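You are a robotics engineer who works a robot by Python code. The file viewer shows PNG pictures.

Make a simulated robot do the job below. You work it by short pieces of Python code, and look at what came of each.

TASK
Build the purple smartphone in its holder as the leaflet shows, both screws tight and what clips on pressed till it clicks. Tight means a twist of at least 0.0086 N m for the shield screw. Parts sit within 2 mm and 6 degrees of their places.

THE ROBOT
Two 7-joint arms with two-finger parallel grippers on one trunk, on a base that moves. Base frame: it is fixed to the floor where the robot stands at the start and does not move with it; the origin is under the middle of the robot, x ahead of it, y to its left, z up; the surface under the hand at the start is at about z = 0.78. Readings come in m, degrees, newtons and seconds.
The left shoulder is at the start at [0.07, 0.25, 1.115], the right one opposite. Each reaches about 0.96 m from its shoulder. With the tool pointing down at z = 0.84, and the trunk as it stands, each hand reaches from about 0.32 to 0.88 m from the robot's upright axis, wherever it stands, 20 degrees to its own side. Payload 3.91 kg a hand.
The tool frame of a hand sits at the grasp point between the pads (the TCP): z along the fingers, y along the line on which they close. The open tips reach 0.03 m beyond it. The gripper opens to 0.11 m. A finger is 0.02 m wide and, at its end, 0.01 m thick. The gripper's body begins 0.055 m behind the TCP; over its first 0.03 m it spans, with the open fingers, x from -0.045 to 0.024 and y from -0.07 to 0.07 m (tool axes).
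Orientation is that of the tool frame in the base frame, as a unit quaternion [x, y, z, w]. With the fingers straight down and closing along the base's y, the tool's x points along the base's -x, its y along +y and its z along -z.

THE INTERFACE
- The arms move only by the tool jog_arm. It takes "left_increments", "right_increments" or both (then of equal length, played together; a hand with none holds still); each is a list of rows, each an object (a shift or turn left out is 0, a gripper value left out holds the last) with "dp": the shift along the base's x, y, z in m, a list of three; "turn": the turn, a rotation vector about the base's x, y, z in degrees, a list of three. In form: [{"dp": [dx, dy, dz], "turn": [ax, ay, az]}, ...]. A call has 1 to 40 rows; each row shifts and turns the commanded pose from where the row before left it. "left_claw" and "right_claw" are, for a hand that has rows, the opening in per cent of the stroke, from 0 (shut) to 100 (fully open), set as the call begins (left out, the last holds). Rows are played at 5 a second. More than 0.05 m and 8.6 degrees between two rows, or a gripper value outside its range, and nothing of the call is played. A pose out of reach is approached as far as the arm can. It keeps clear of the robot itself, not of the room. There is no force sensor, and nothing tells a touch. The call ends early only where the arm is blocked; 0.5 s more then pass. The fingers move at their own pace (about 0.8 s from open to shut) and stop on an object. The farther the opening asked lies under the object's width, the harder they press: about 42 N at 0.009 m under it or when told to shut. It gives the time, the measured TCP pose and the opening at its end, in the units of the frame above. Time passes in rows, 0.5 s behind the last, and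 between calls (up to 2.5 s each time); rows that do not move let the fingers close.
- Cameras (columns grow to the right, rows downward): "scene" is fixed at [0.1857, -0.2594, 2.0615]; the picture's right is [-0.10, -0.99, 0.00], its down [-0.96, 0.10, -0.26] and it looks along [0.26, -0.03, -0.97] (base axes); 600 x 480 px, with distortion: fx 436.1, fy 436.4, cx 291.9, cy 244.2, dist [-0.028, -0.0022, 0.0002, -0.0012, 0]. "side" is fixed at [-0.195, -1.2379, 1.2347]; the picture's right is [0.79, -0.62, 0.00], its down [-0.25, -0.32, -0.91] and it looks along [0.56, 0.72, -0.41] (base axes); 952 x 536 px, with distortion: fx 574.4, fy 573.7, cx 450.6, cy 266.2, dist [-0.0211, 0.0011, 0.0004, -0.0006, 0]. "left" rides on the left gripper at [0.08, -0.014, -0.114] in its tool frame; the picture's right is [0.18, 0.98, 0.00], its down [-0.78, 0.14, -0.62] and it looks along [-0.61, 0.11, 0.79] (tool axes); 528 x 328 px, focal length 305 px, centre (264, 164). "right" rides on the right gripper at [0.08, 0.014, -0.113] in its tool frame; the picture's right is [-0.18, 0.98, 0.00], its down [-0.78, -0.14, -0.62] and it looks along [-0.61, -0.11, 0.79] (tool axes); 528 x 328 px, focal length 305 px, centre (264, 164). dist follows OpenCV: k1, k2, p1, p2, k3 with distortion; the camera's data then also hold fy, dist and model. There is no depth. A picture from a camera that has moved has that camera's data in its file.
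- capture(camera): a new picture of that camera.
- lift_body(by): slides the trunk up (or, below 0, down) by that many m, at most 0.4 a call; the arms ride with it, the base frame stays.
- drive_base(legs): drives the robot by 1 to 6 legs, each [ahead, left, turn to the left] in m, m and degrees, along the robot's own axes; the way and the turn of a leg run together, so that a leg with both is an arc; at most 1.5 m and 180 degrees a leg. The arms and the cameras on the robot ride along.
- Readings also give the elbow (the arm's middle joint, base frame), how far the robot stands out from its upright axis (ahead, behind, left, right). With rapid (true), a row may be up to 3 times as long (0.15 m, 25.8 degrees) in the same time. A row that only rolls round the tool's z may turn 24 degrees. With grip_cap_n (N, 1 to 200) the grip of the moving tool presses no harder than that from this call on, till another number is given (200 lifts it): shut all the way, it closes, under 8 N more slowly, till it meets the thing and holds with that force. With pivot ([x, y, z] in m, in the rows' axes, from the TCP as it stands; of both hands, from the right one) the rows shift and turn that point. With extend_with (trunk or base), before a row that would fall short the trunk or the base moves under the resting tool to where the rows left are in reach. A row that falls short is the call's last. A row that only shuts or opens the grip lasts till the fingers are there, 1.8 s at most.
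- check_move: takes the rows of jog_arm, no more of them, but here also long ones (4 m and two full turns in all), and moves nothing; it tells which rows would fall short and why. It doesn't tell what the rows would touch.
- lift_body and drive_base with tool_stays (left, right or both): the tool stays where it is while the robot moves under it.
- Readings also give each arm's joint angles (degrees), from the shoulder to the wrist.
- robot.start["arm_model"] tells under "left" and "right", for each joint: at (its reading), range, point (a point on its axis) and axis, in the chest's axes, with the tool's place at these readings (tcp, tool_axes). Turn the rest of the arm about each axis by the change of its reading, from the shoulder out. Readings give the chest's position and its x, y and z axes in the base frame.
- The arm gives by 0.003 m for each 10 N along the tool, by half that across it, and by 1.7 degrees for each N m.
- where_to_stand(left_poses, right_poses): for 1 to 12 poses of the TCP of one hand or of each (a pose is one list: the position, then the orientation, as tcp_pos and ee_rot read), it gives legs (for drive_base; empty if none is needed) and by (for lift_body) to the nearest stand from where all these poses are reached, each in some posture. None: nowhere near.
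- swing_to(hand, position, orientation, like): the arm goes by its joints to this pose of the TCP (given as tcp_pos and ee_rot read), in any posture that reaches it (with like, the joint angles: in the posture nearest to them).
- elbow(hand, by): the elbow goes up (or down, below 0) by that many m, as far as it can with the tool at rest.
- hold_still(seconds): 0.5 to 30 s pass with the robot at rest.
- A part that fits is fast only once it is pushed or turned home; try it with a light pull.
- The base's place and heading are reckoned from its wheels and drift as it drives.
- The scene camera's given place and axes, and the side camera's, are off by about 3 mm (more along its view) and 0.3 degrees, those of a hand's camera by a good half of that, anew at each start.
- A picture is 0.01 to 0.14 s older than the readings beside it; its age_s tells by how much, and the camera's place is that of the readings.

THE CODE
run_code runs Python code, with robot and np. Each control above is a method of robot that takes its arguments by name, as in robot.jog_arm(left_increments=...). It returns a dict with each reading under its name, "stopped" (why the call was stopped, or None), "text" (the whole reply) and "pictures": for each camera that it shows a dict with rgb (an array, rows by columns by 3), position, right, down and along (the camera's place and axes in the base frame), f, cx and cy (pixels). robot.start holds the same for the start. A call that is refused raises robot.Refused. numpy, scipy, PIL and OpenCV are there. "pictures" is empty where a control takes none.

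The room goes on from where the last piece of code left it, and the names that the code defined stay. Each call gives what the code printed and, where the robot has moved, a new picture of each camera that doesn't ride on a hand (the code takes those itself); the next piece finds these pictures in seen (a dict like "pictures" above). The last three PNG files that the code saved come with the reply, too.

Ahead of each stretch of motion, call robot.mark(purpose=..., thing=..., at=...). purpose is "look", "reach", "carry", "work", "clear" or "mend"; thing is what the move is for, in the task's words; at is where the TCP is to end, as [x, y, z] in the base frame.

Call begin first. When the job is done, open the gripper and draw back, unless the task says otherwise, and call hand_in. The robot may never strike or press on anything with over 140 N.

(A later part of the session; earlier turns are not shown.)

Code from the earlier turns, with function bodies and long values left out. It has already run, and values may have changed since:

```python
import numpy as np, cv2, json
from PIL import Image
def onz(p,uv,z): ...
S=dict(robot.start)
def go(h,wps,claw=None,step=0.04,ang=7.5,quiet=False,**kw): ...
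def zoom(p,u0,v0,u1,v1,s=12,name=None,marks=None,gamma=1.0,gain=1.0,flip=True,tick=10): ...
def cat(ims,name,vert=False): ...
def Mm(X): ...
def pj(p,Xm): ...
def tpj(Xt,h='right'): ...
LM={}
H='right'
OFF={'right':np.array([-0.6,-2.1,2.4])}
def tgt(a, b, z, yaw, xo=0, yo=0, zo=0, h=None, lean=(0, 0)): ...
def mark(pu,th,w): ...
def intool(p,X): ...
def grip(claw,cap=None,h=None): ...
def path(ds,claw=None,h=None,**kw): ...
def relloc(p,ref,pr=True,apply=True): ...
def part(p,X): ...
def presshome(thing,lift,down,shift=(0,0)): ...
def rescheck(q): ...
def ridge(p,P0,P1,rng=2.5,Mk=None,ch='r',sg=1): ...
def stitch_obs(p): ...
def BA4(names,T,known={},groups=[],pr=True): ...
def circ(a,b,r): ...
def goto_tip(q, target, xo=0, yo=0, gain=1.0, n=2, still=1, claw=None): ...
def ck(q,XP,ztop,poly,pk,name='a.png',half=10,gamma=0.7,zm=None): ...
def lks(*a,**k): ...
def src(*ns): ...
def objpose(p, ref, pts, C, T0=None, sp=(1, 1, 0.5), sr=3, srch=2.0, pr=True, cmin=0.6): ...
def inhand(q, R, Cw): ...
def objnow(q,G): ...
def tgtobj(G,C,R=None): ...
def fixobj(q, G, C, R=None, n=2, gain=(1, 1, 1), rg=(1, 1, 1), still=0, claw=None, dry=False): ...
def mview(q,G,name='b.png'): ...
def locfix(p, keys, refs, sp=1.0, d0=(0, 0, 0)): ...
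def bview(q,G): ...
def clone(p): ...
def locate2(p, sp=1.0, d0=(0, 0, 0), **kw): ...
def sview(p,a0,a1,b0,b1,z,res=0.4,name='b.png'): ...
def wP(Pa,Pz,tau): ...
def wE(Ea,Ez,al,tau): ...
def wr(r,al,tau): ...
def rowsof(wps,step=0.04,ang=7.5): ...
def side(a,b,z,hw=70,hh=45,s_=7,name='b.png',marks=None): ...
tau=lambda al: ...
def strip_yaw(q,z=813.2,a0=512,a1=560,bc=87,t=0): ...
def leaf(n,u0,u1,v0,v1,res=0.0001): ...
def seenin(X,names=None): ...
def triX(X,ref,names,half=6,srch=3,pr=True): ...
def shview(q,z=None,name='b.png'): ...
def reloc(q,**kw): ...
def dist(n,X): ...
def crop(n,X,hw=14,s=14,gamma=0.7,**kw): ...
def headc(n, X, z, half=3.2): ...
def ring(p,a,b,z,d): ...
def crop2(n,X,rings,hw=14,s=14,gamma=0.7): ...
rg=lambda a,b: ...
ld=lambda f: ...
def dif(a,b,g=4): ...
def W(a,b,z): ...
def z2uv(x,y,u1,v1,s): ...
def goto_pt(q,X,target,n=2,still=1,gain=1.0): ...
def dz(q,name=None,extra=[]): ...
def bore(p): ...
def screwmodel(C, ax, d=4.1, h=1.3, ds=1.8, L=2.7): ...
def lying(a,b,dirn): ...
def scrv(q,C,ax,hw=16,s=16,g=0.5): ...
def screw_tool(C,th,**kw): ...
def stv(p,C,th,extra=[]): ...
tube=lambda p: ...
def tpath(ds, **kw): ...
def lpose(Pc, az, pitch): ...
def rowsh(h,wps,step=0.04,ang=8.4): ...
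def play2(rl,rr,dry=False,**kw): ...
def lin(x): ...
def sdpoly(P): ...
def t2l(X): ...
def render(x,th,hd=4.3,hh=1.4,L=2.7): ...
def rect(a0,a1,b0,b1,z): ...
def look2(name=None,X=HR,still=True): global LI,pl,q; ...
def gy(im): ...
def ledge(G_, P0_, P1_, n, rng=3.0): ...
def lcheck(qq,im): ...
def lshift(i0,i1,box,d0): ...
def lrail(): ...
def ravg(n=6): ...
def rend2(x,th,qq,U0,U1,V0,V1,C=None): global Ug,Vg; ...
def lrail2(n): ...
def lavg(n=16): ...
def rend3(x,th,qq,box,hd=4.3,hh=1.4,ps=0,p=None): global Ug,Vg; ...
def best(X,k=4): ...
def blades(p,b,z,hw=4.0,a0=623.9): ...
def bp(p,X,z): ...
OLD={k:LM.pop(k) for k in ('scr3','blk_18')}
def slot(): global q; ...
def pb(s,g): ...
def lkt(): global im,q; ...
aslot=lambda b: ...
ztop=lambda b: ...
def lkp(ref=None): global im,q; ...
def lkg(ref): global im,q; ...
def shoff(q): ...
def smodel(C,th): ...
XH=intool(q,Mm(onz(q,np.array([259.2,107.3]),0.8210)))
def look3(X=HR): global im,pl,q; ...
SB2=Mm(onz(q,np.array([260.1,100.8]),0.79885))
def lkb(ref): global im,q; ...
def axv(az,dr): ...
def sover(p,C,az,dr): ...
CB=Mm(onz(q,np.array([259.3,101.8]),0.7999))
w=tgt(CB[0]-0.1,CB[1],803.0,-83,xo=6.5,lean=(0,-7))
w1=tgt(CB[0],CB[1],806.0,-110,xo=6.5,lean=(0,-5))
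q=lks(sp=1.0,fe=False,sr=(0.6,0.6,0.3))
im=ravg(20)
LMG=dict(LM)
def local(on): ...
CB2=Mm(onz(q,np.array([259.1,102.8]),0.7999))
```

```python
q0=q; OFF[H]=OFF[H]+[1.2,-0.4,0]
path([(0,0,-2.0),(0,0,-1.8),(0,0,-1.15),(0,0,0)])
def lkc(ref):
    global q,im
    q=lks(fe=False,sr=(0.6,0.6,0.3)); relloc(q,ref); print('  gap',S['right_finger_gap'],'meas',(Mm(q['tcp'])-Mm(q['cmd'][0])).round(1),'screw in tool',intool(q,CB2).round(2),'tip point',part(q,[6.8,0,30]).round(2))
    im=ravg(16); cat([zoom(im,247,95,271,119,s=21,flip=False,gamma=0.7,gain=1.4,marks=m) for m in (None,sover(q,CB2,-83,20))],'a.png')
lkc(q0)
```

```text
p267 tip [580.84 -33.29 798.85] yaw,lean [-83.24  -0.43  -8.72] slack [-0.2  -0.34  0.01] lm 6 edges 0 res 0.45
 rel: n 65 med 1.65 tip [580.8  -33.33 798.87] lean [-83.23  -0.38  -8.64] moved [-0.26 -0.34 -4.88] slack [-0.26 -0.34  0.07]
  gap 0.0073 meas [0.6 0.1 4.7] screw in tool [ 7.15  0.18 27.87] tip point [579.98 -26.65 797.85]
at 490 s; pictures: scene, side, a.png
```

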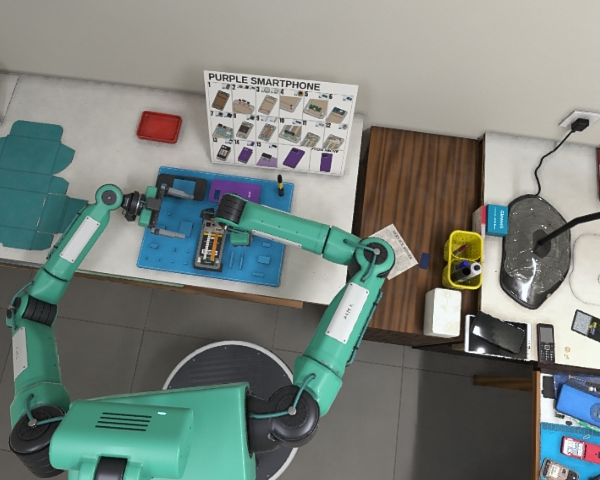

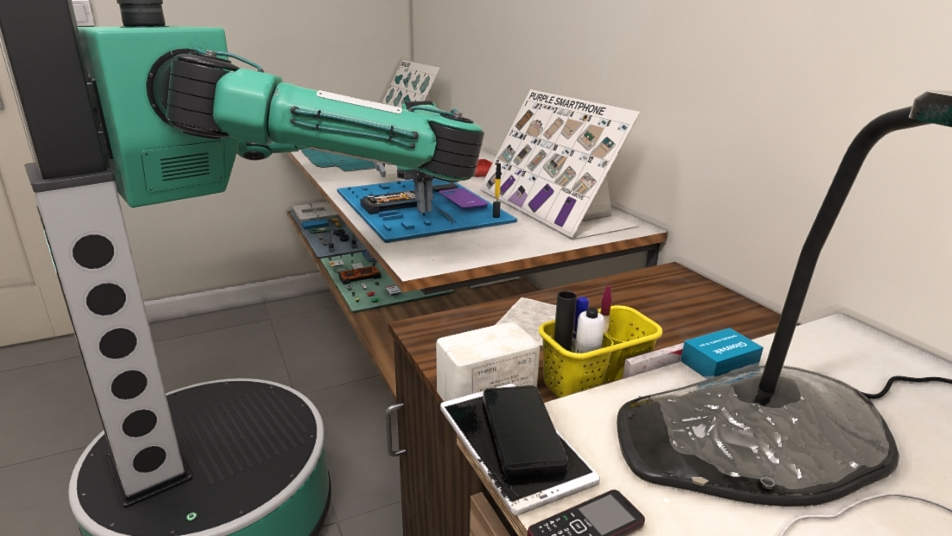

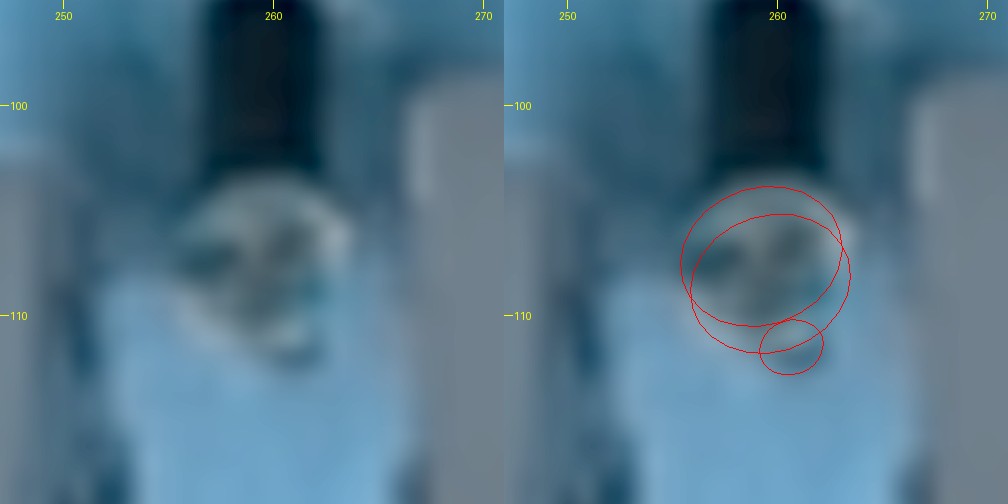

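```python
q1=q
grip(3.5,2)
lkc(q1)
```

```text
gap 0.0042 t 490.4
  p268 tip [581.13 -33.33 798.94] yaw,lean [-83.14  -0.43  -8.81] slack [ 0.09 -0.38  0.1 ] lm 6 edges 0 res 0.38
 rel: n 82 med 1.51 tip [581.23 -33.26 799.12] lean [-83.2   -0.42  -8.57] moved [0.43 0.07 0.25] slack [0.43 0.07 0.25]
  gap 0.0042 meas [ 0.9 -0.   4.7] screw in tool [ 7.18 -0.25 28.14] tip point [580.41 -26.59 798.11]
at 491 s; pictures: scene, side, a.png
```

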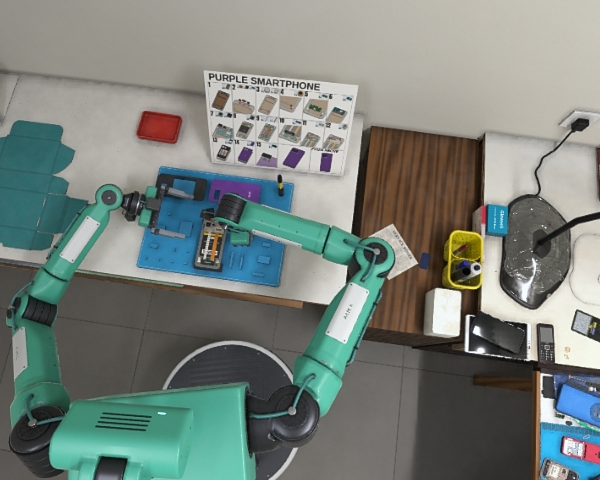

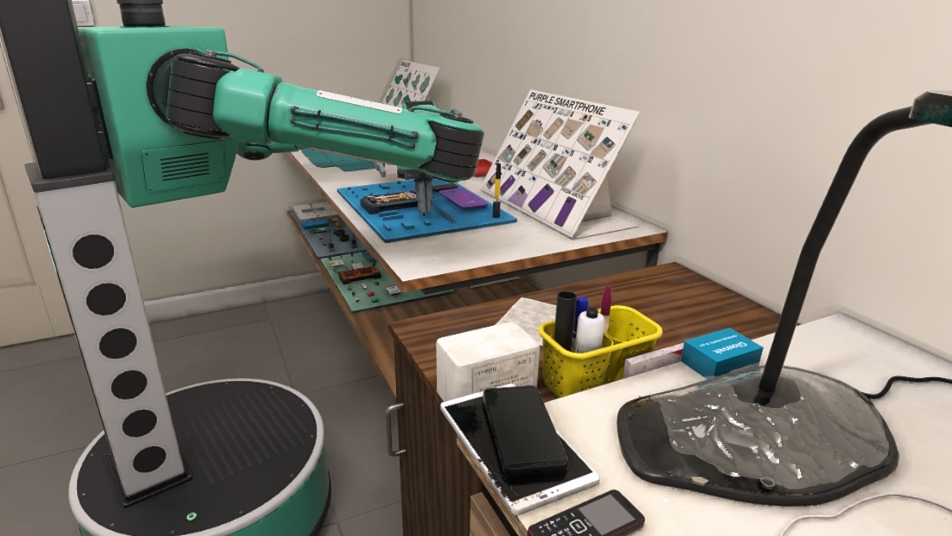

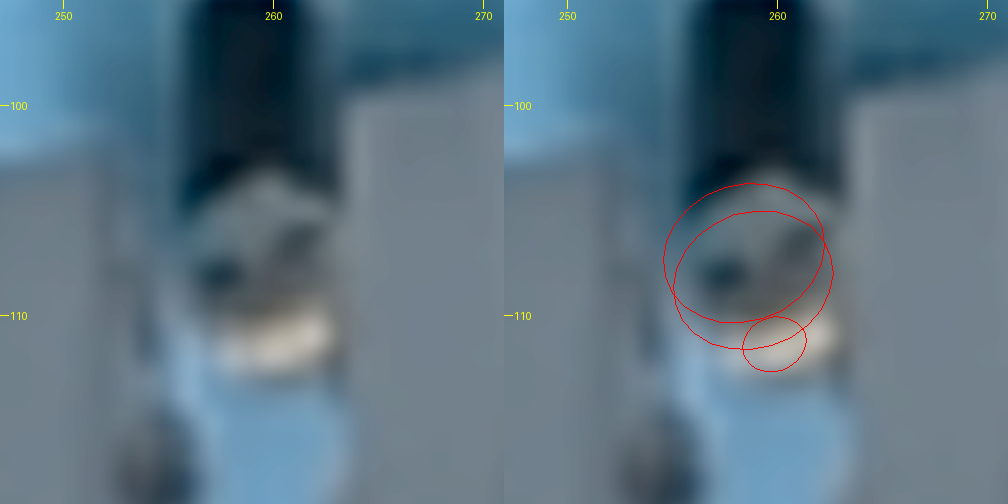

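```python
img=im
path([(0,0,0.8),(0,0,1.2),(0,0,1.5),(0,0,2),(0,0,0)])
lkc(q1)
cat([zoom(x,247,95,271,119,s=21,flip=False,gamma=0.7,gain=1.4) for x in (img,im)],'b.png')
```

```text
p269 tip [580.82 -33.16 803.93] yaw,lean [-83.32  -0.58  -8.44] slack [-0.22 -0.21 -0.41] lm 6 edges 0 res 0.49
 rel: n 82 med 2.37 tip [580.9  -33.07 803.91] lean [-83.16  -0.46  -8.78] moved [0.1  0.25 5.04] slack [ 0.1   0.25 -0.46]
  gap 0.0042 meas [1.1 0.7 4. ] screw in tool [ 7.68  0.19 32.88] tip point [580.07 -26.4  802.88]
at 493 s; pictures: scene, side, a.png, b.png
```

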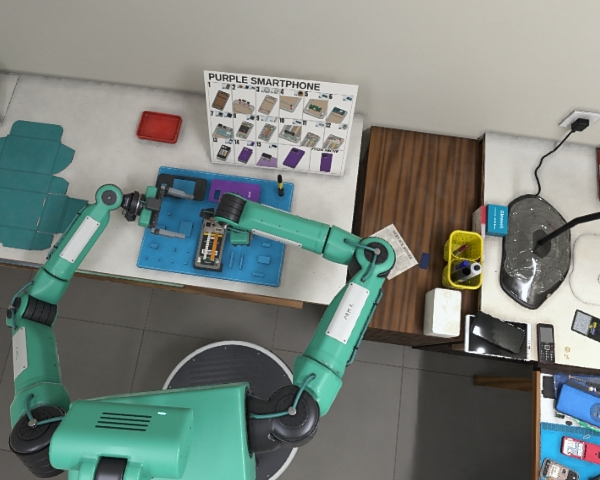

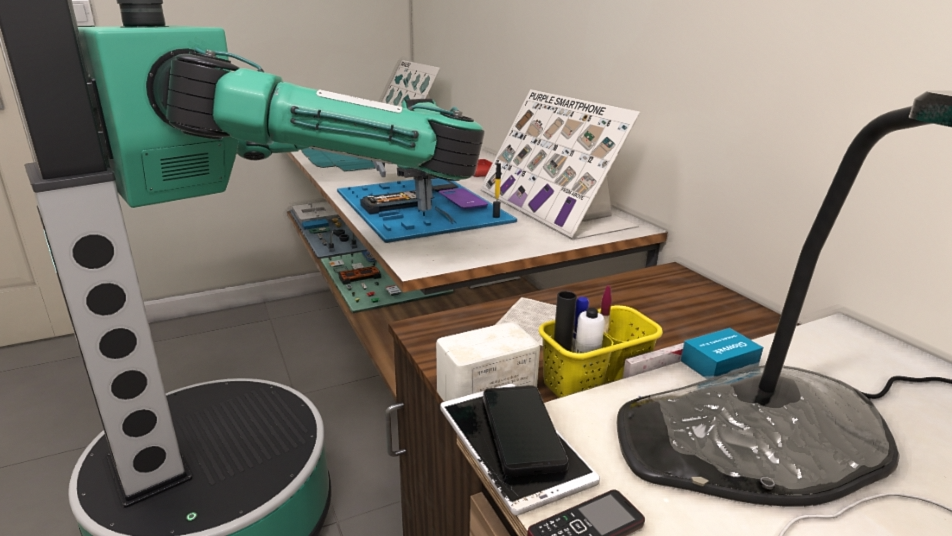

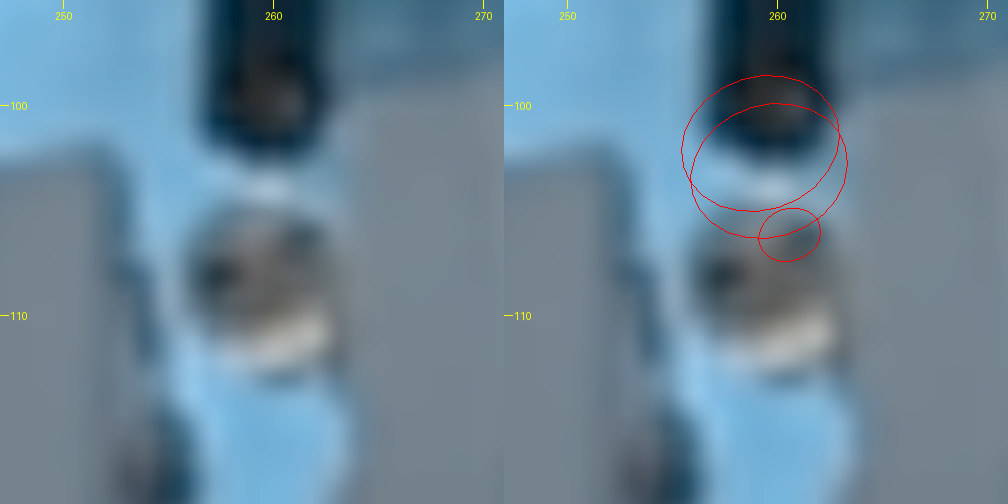

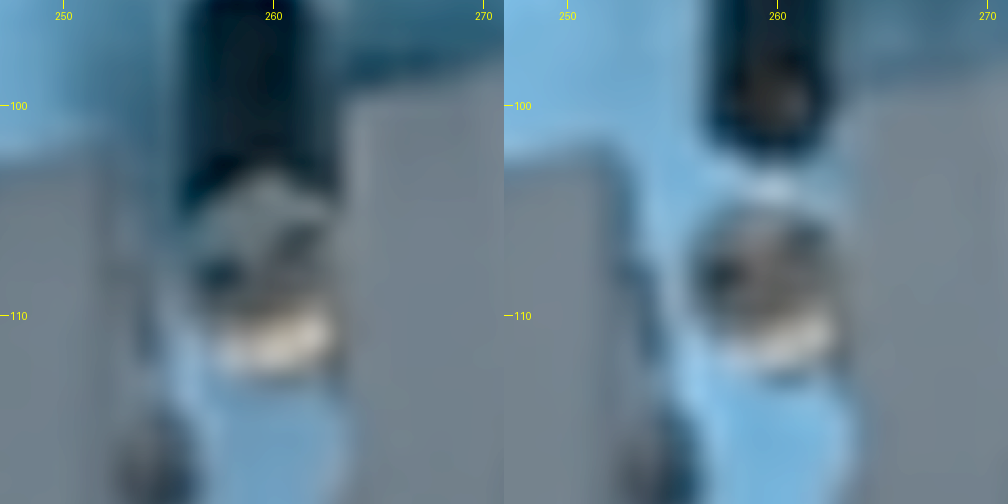

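```python
IMB=im
OFF[H]=np.array([1.0,-1.9,3.6])
w=tgt(623.2,-25.0,800.8,-90.5,xo=7.0,lean=(0,-3.4)); w1=tgt(600,-26,805,-87,xo=7.0,lean=(0,-5))
mark('mend','screw',w)
go(H,[w1+(0.012,),w+(0.01,)])
def slotc(q,bs=(-5,-11,-17)):
    o=[blades(q,b,ztop(b)+0.85,1.5,a0=623.3) for b in bs]; c=[((x[0]+x[2])/2,b,x[2]-x[0]) for x,b in zip(o,bs) if len(x)==4]
    T_=np.array([intool(q,[a_,b,ztop(b)+0.85]) for a_,b,_ in c]); print('  slot a,b,spacing',np.round(c,2).tolist(),'y',T_[:,1].round(2),'y at 5',np.polyval(np.polyfit(T_[:,0],T_[:,1],1),5).round(2)); return c
q=lks(fe=False,sp=1.0,sr=(0.6,0.6,0.3)); im=ravg(12); c=part(q,[7,0,30]); print(c.round(2),'over',c[2]-ztop(c[1]),len(q['lo']),(Mm(q['tcp'])-Mm(q['cmd'][0])).round(1)); slotc(q)
zoom(im,239,76,279,122,s=18,flip=False,gamma=0.8,gain=1.3,name='b.png')
```

```text
right t 493.9 pos [ 0.5981 -0.1754  0.8306] err mm [0.7 0.5 3. ] rot err [-0.41  0.22 -0.17] gap 0.0042 stopped None
  p270 tip [623.   -31.   801.63] yaw,lean [-90.34   0.11  -4.6 ] slack [-0.14  0.99  0.41] lm 9 edges 0 res 0.56
[623.05 -24.02 801.06] over 4.021544915961385 9 [0.3 0.7 3.1]
  slot a,b,spacing [[623.41, -5.0, 2.14], [623.4, -11.0, 2.56], [623.4, -17.0, 3.05]] y [0.24 0.27 0.3 ] y at 5 0.34
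at 494 s; pictures: scene, side, b.png
```

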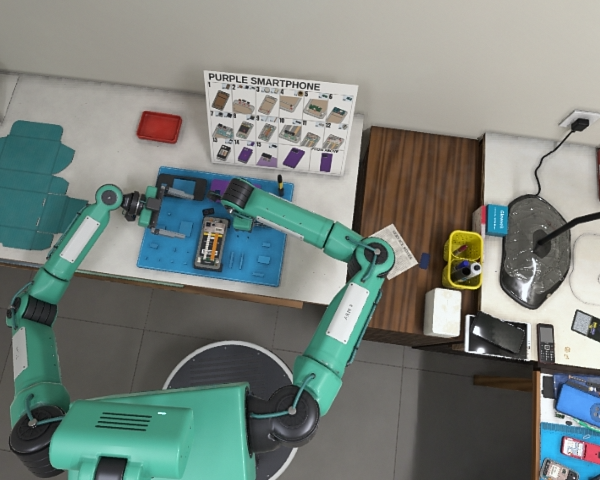

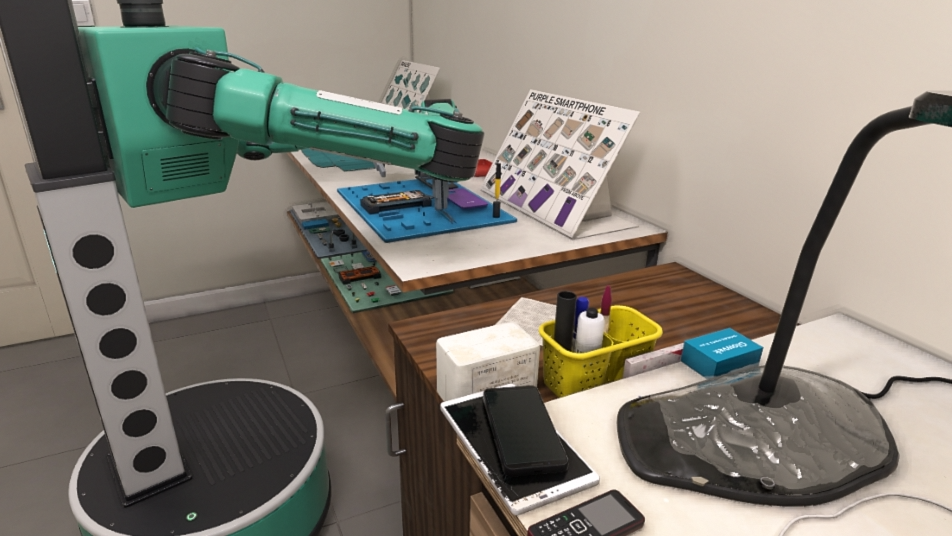

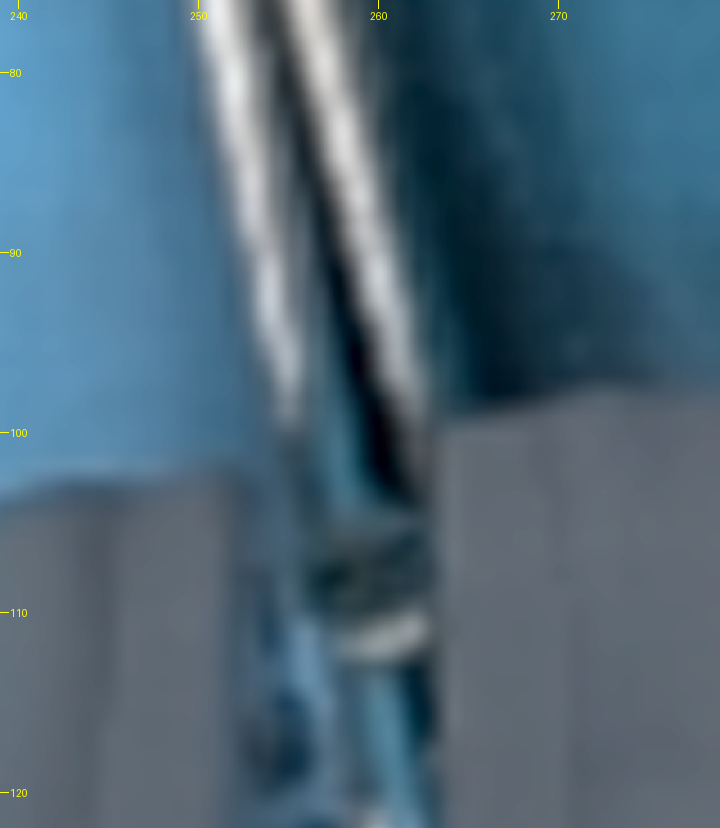

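```python
q0=q; OFF[H]=OFF[H]+[-0.1,0.9,0.4]
path([(0.1,0,-1.4),(0.1,0,-1.2),(0,0,-0.8),(0,0,0)])
def lks2(ref,xo=7.0):
    global q,im
    q=lks(fe=False,sr=(0.6,0.6,0.3)); relloc(q,ref); c=part(q,[xo,0,30]); print('  point',c.round(2),'over blades',round(c[2]-ztop(c[1]),2),'gap',S['right_finger_gap'],(Mm(q['tcp'])-Mm(q['cmd'][0])).round(1)); slotc(q,(-1,-5,-9) if c[1]>-21 else (-5,-11,-17))
    im=ravg(12); zoom(im,241,90,277,122,s=24,flip=False,gamma=0.8,gain=1.4,name='b.png')
lks2(q0)
```

```text
p271 tip [623.03 -31.2  798.51] yaw,lean [-90.44  -0.05  -4.58] slack [-0.21 -0.11  0.29] lm 9 edges 0 res 0.37
 rel: n 61 med 0.94 tip [623.01 -31.17 798.41] lean [-90.35   0.08  -4.5 ] moved [ 0.01 -0.17 -3.22] slack [-0.19 -0.17  0.18]
  point [623.06 -24.2  797.86] over blades 0.8 gap 0.0042 [-0.3  0.4  3.6]
  slot a,b,spacing [[623.35, -5.0, 2.13], [623.36, -11.0, 2.6], [623.35, -17.0, 3.05]] y [0.18 0.22 0.25] y at 5 0.3
at 496 s; pictures: scene, side, b.png
```

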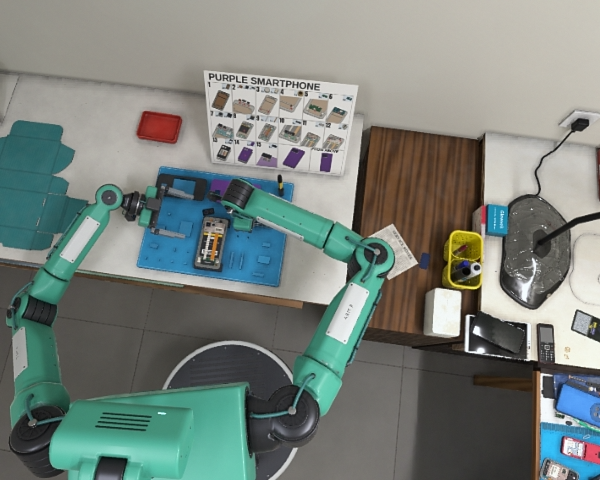

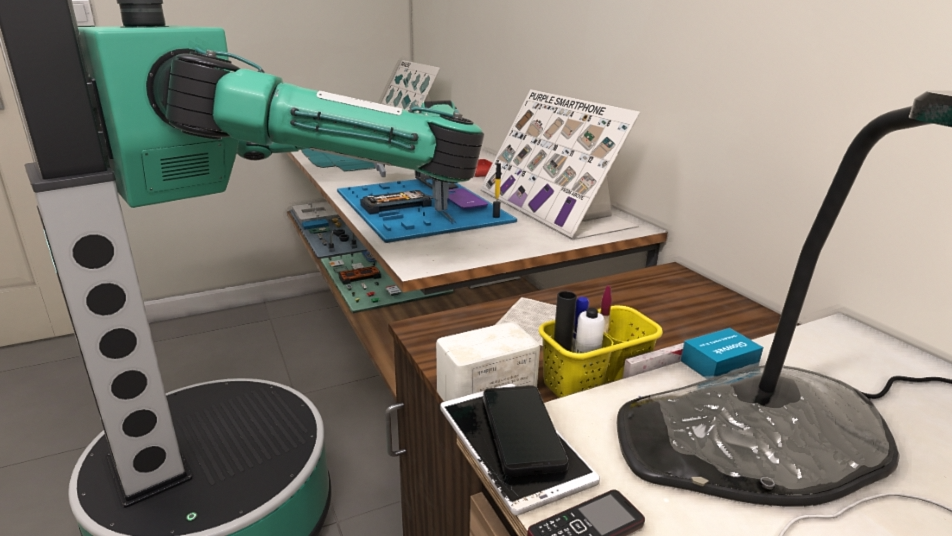

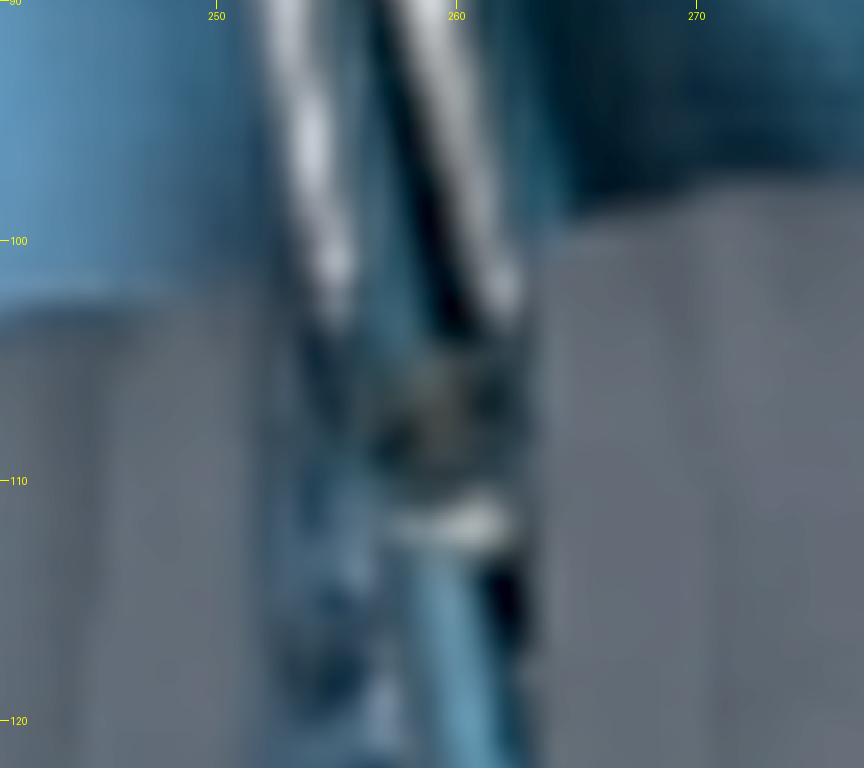

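```python
q1=q
path([(0.05,0.5,-0.4),(0.05,2.2,-0.15),(0,2.2,-0.15),(0,2.0,-0.14),(0,0,0)])
lks2(q1)
```

```text
p272 tip [623.7  -25.08 797.68] yaw,lean [-90.38  -0.13  -4.33] slack [ 0.36 -0.9   0.31] lm 9 edges 0 res 0.75
 rel: n 63 med 1.05 tip [623.68 -25.13 797.53] lean [-90.33  -0.03  -4.06] moved [ 0.67  6.05 -0.88] slack [ 0.57 -0.85 -0.04]
  point [623.72 -18.14 797.03] over blades 0.38 gap 0.0042 [-0.1 -0.8  3.6]
  slot a,b,spacing [[623.4, -1.0, 1.83], [623.37, -5.0, 2.17], [623.36, -9.0, 2.46]] y [-0.42 -0.42 -0.41] y at 5 -0.4
at 497 s; pictures: scene, side, b.png
```

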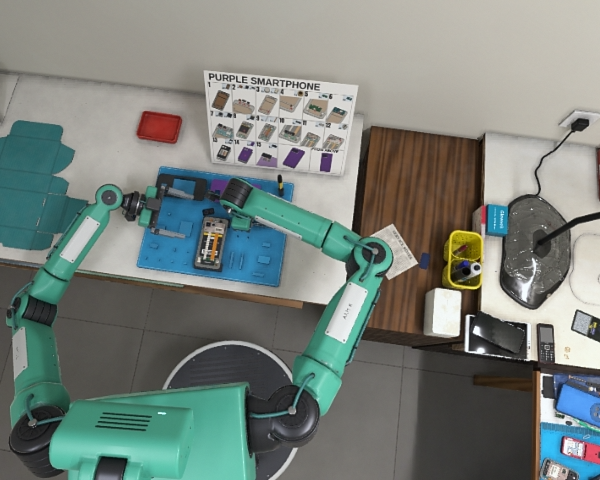

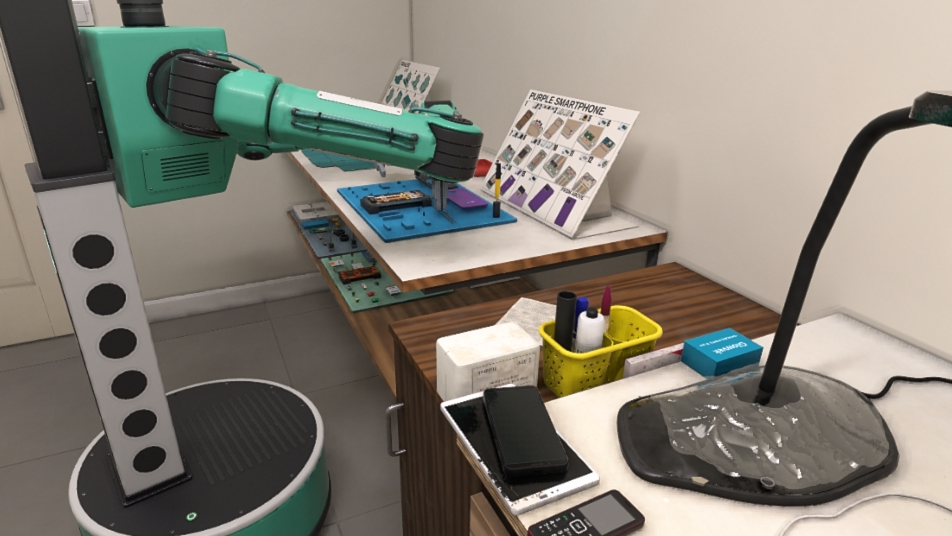

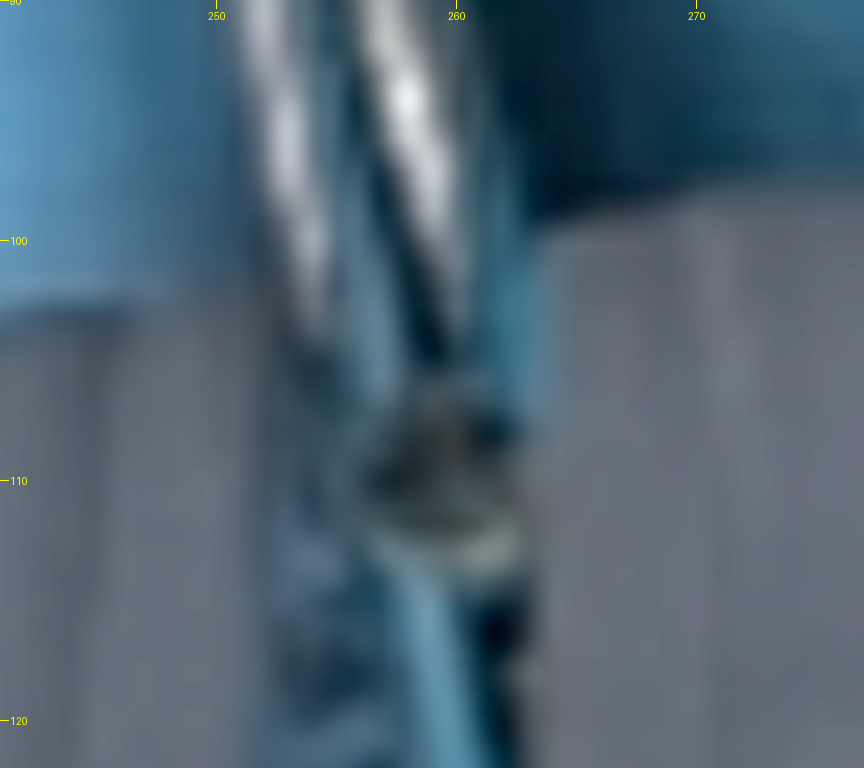

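```python
q2=q
path([(-0.35,0.2,0.15),(0,0,0)])
lks2(q2)
```

```text
p273 tip [622.56 -24.49 797.51] yaw,lean [-90.51  -0.29  -4.15] slack [-0.43 -0.5  -0.02] lm 9 edges 0 res 0.7
 rel: n 58 med 0.58 tip [622.49 -24.35 797.53] lean [-90.33  -0.04  -4.06] moved [-1.19  0.77  0.  ] slack [-0.84  0.57 -0.15]
  point [622.53 -17.37 797.03] over blades 0.43 gap 0.0042 [0.3 1.1 3.6]
  slot a,b,spacing [[623.41, -1.0, 1.82], [623.4, -5.0, 2.15], [623.37, -9.0, 2.45]] y [0.79 0.8  0.79] y at 5 0.8
at 498 s; pictures: scene, side, b.png
```

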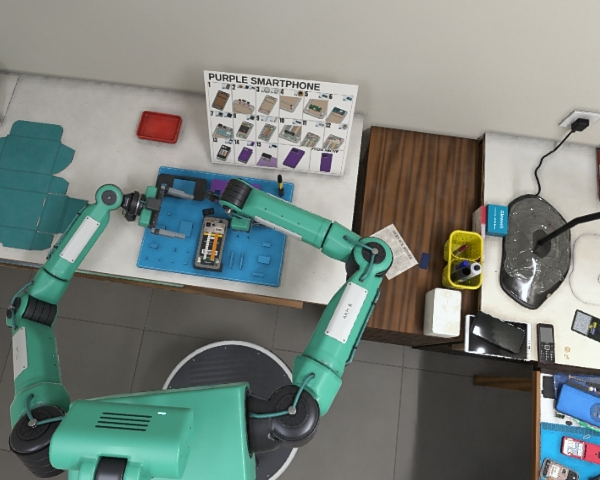

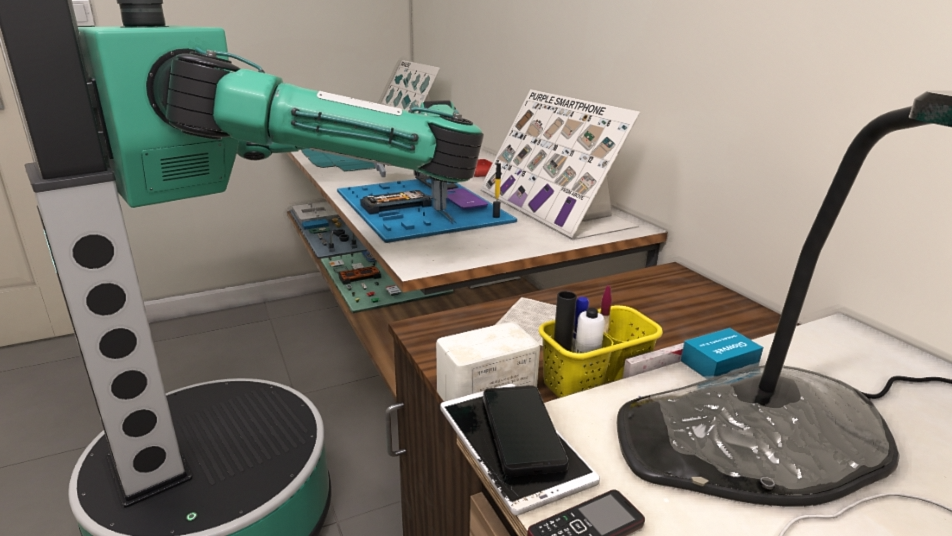

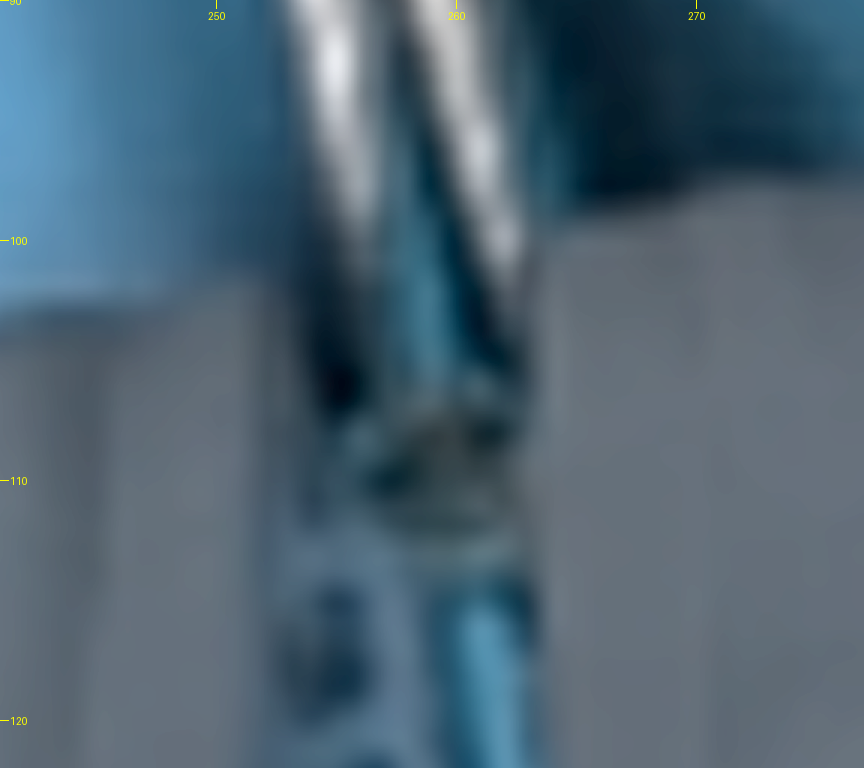

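```python
ref=q
lks2(ref)
from PIL import Image
Image.fromarray(q['rgb']).resize((1056,656),Image.LANCZOS).save('a.png')
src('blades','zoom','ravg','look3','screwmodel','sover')
```

```text
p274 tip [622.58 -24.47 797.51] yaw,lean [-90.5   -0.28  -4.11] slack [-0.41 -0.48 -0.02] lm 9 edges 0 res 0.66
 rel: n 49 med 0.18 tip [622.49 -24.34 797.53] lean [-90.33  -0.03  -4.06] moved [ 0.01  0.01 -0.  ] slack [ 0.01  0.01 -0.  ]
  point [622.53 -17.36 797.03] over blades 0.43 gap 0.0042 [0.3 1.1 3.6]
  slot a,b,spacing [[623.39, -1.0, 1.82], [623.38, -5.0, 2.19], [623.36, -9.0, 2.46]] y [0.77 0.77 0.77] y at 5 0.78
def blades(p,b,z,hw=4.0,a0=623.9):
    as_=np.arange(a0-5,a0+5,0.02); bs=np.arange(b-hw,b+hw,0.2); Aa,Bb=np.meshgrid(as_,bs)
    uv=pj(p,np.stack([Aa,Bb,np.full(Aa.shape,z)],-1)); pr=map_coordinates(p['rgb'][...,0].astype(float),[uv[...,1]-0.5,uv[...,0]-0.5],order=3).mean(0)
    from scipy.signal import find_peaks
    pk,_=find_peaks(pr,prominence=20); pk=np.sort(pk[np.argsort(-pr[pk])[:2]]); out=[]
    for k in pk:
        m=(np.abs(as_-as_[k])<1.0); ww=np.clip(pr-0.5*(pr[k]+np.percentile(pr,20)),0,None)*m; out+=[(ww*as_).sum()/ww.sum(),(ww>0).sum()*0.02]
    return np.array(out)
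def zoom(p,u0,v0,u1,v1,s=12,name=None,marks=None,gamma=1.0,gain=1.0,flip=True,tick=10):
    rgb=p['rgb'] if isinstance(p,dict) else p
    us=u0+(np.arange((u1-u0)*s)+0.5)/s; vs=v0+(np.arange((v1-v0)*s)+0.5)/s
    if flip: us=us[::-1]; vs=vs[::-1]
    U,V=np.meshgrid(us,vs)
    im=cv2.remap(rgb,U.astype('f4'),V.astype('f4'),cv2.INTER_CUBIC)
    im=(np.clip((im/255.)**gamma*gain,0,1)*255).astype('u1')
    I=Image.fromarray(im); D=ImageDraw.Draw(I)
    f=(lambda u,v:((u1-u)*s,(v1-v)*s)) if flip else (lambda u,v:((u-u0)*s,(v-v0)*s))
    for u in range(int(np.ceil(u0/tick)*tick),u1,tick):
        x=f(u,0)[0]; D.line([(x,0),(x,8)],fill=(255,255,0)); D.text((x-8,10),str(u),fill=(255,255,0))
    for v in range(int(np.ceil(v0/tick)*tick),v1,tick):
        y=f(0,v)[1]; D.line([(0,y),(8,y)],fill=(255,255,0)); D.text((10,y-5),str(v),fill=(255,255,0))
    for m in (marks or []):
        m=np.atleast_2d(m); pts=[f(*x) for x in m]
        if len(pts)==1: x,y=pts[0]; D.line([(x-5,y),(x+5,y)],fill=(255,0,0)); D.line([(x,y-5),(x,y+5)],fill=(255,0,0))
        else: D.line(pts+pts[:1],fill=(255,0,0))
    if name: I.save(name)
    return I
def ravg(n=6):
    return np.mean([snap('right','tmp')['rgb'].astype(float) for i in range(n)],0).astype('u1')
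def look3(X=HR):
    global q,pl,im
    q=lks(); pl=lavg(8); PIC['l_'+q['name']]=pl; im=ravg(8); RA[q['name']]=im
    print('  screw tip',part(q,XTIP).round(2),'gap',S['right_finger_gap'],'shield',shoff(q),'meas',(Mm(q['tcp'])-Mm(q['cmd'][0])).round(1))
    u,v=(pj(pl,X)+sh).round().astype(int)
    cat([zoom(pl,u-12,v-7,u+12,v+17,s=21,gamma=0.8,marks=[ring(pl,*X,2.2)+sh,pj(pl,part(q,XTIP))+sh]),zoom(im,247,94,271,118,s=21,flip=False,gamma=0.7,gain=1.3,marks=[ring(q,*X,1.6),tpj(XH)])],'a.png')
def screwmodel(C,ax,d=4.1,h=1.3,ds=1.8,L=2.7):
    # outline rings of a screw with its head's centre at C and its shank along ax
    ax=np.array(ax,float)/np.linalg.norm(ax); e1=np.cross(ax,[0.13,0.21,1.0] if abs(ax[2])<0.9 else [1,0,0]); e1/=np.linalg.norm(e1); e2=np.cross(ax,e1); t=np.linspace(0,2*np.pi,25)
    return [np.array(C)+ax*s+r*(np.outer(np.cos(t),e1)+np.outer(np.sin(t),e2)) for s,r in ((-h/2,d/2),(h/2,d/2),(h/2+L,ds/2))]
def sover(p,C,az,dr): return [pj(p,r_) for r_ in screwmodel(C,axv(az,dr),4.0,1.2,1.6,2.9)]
at 499 s; pictures: scene, side, b.png, a.png
```

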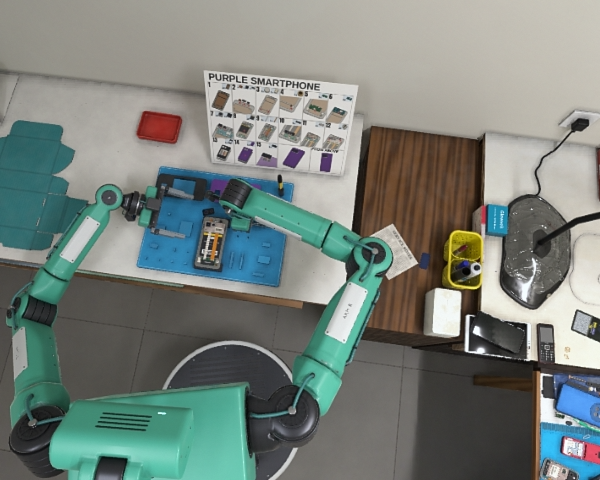

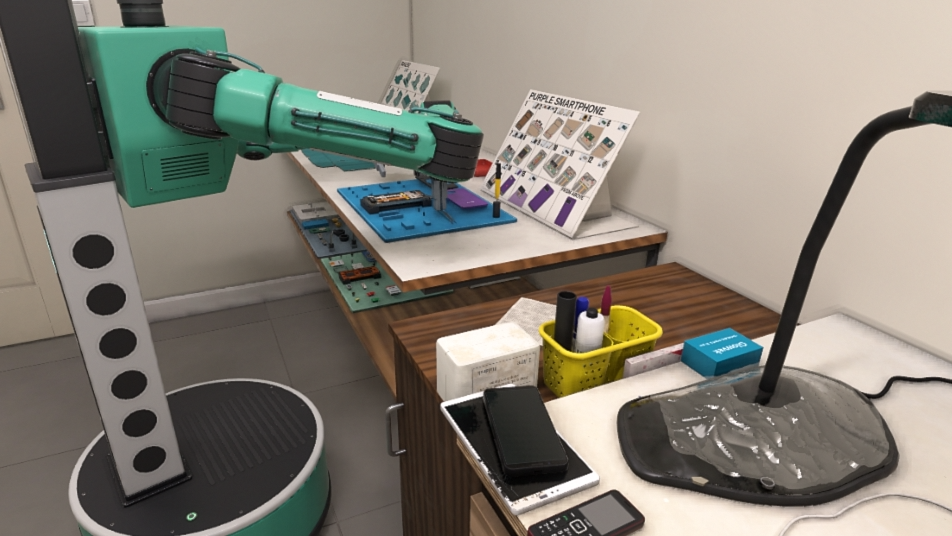

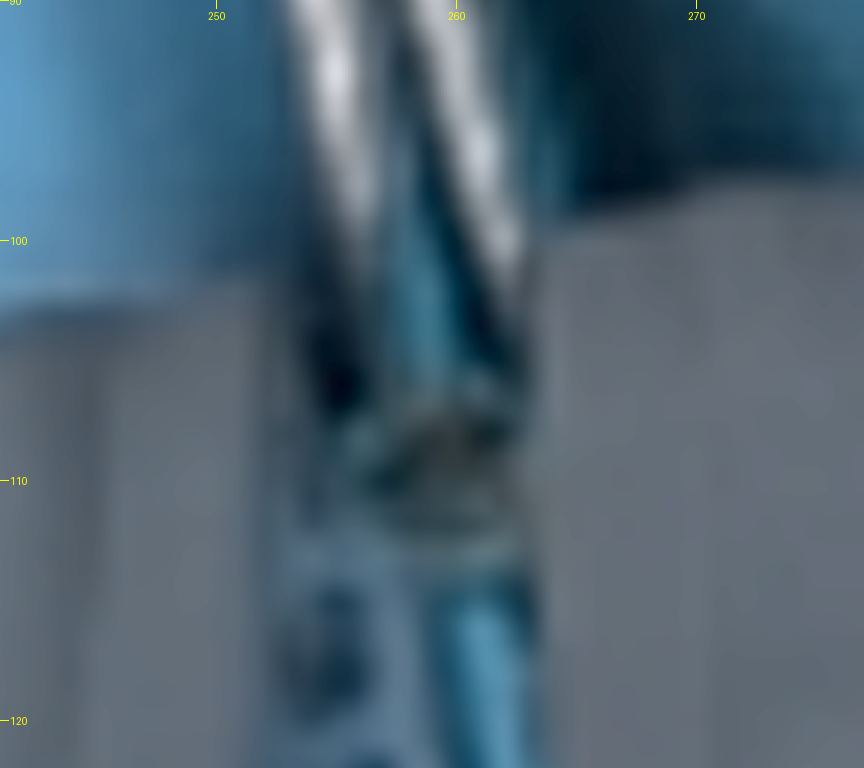

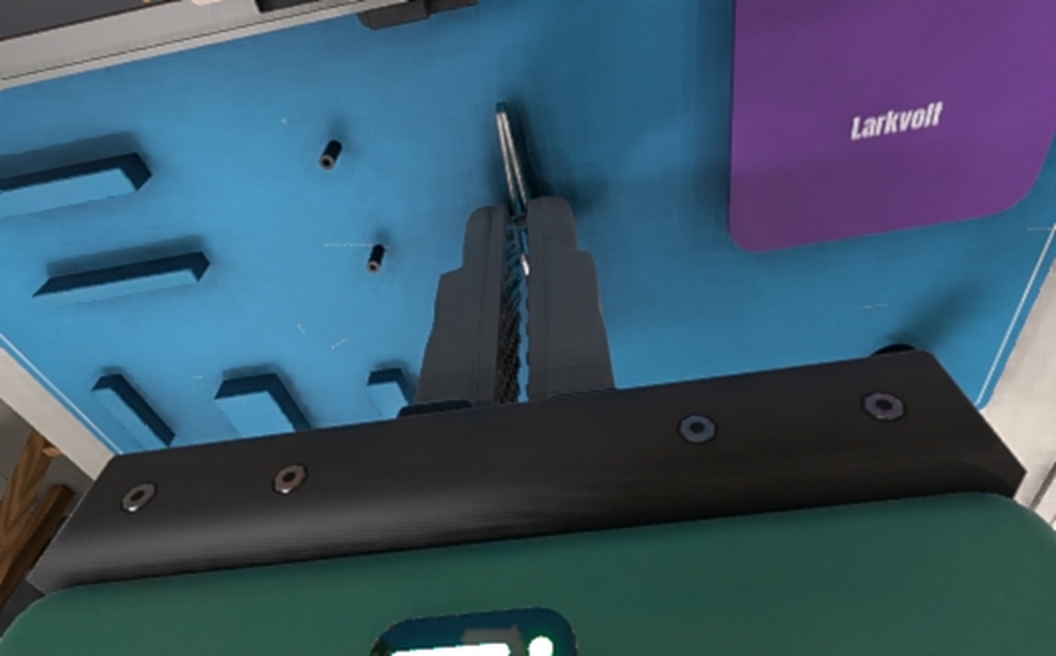

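```python
ref=q
path([(0.3,0,0),(0.3,0,0),(0,0,0)])
lks2(ref)
```

```text
p275 tip [623.46 -24.13 797.73] yaw,lean [-90.38  -0.16  -4.31] slack [-0.13 -0.14  0.21] lm 9 edges 0 res 0.83
 rel: n 50 med 0.49 tip [623.45 -24.15 797.6 ] lean [-90.34  -0.06  -4.02] moved [0.96 0.19 0.08] slack [0.36 0.19 0.08]
  point [623.49 -17.16 797.11] over blades 0.52 gap 0.0042 [0.7 0.3 4.1]
  slot a,b,spacing [[623.43, -1.0, 1.82], [623.42, -5.0, 2.16], [623.38, -9.0, 2.47]] y [-0.15 -0.14 -0.15] y at 5 -0.15
at 500 s; pictures: scene, side, b.png
```

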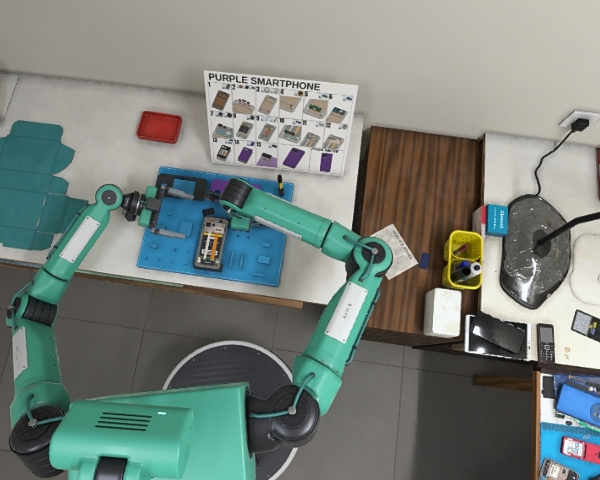

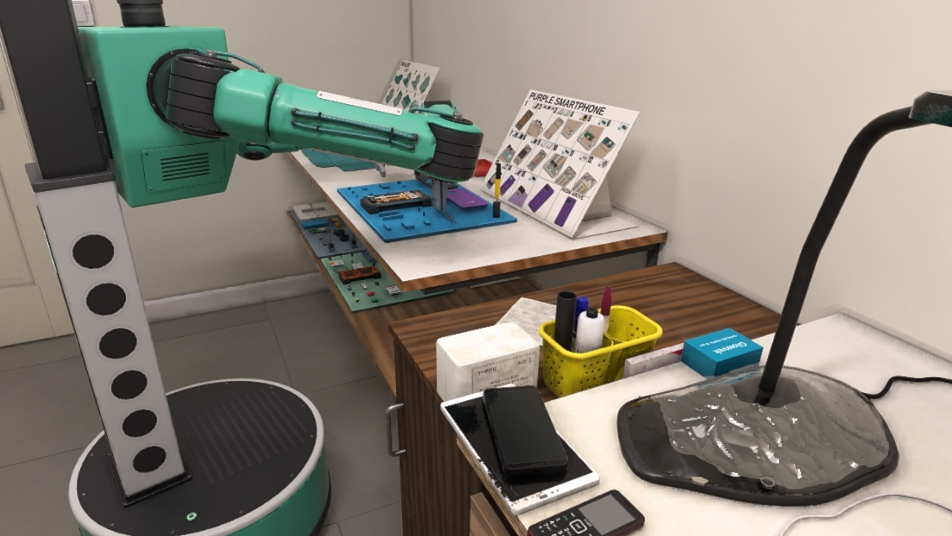

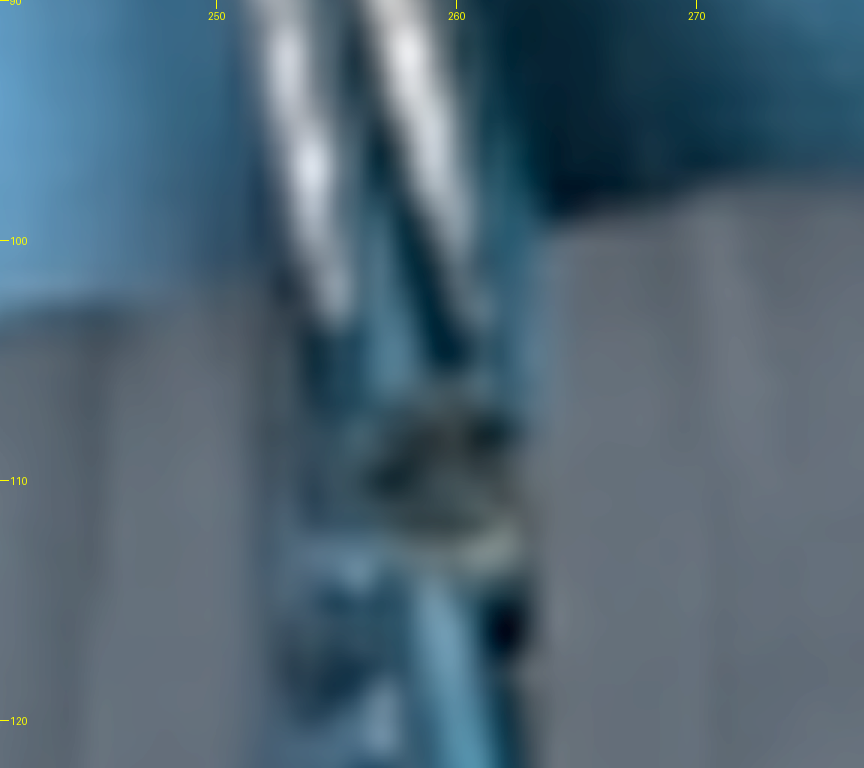

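```python
ref=q
grip(7.0,5)
lks2(ref)
print(tpj(XH), tpj([6.8,0,28.4]))
```

```text
gap 0.0082 t 500.6
  p276 tip [623.42 -24.16 797.76] yaw,lean [-90.38  -0.22  -4.26] slack [-0.17 -0.18  0.23] lm 9 edges 0 res 0.84
 rel: n 59 med 0.47 tip [623.38 -24.17 797.63] lean [-90.33  -0.12  -4.05] moved [-0.07 -0.02  0.02] slack [-0.07 -0.02  0.02]
  point [623.42 -17.18 797.13] over blades 0.54 gap 0.0082 [0.7 0.3 4.1]
  slot a,b,spacing [[623.42, -1.0, 1.83], [623.41, -5.0, 2.14], [623.38, -9.0, 2.46]] y [-0.09 -0.07 -0.09] y at 5 -0.09
[[259.2 107.3]] [[259.2555 108.0333]]
at 501 s; pictures: scene, side, b.png
```

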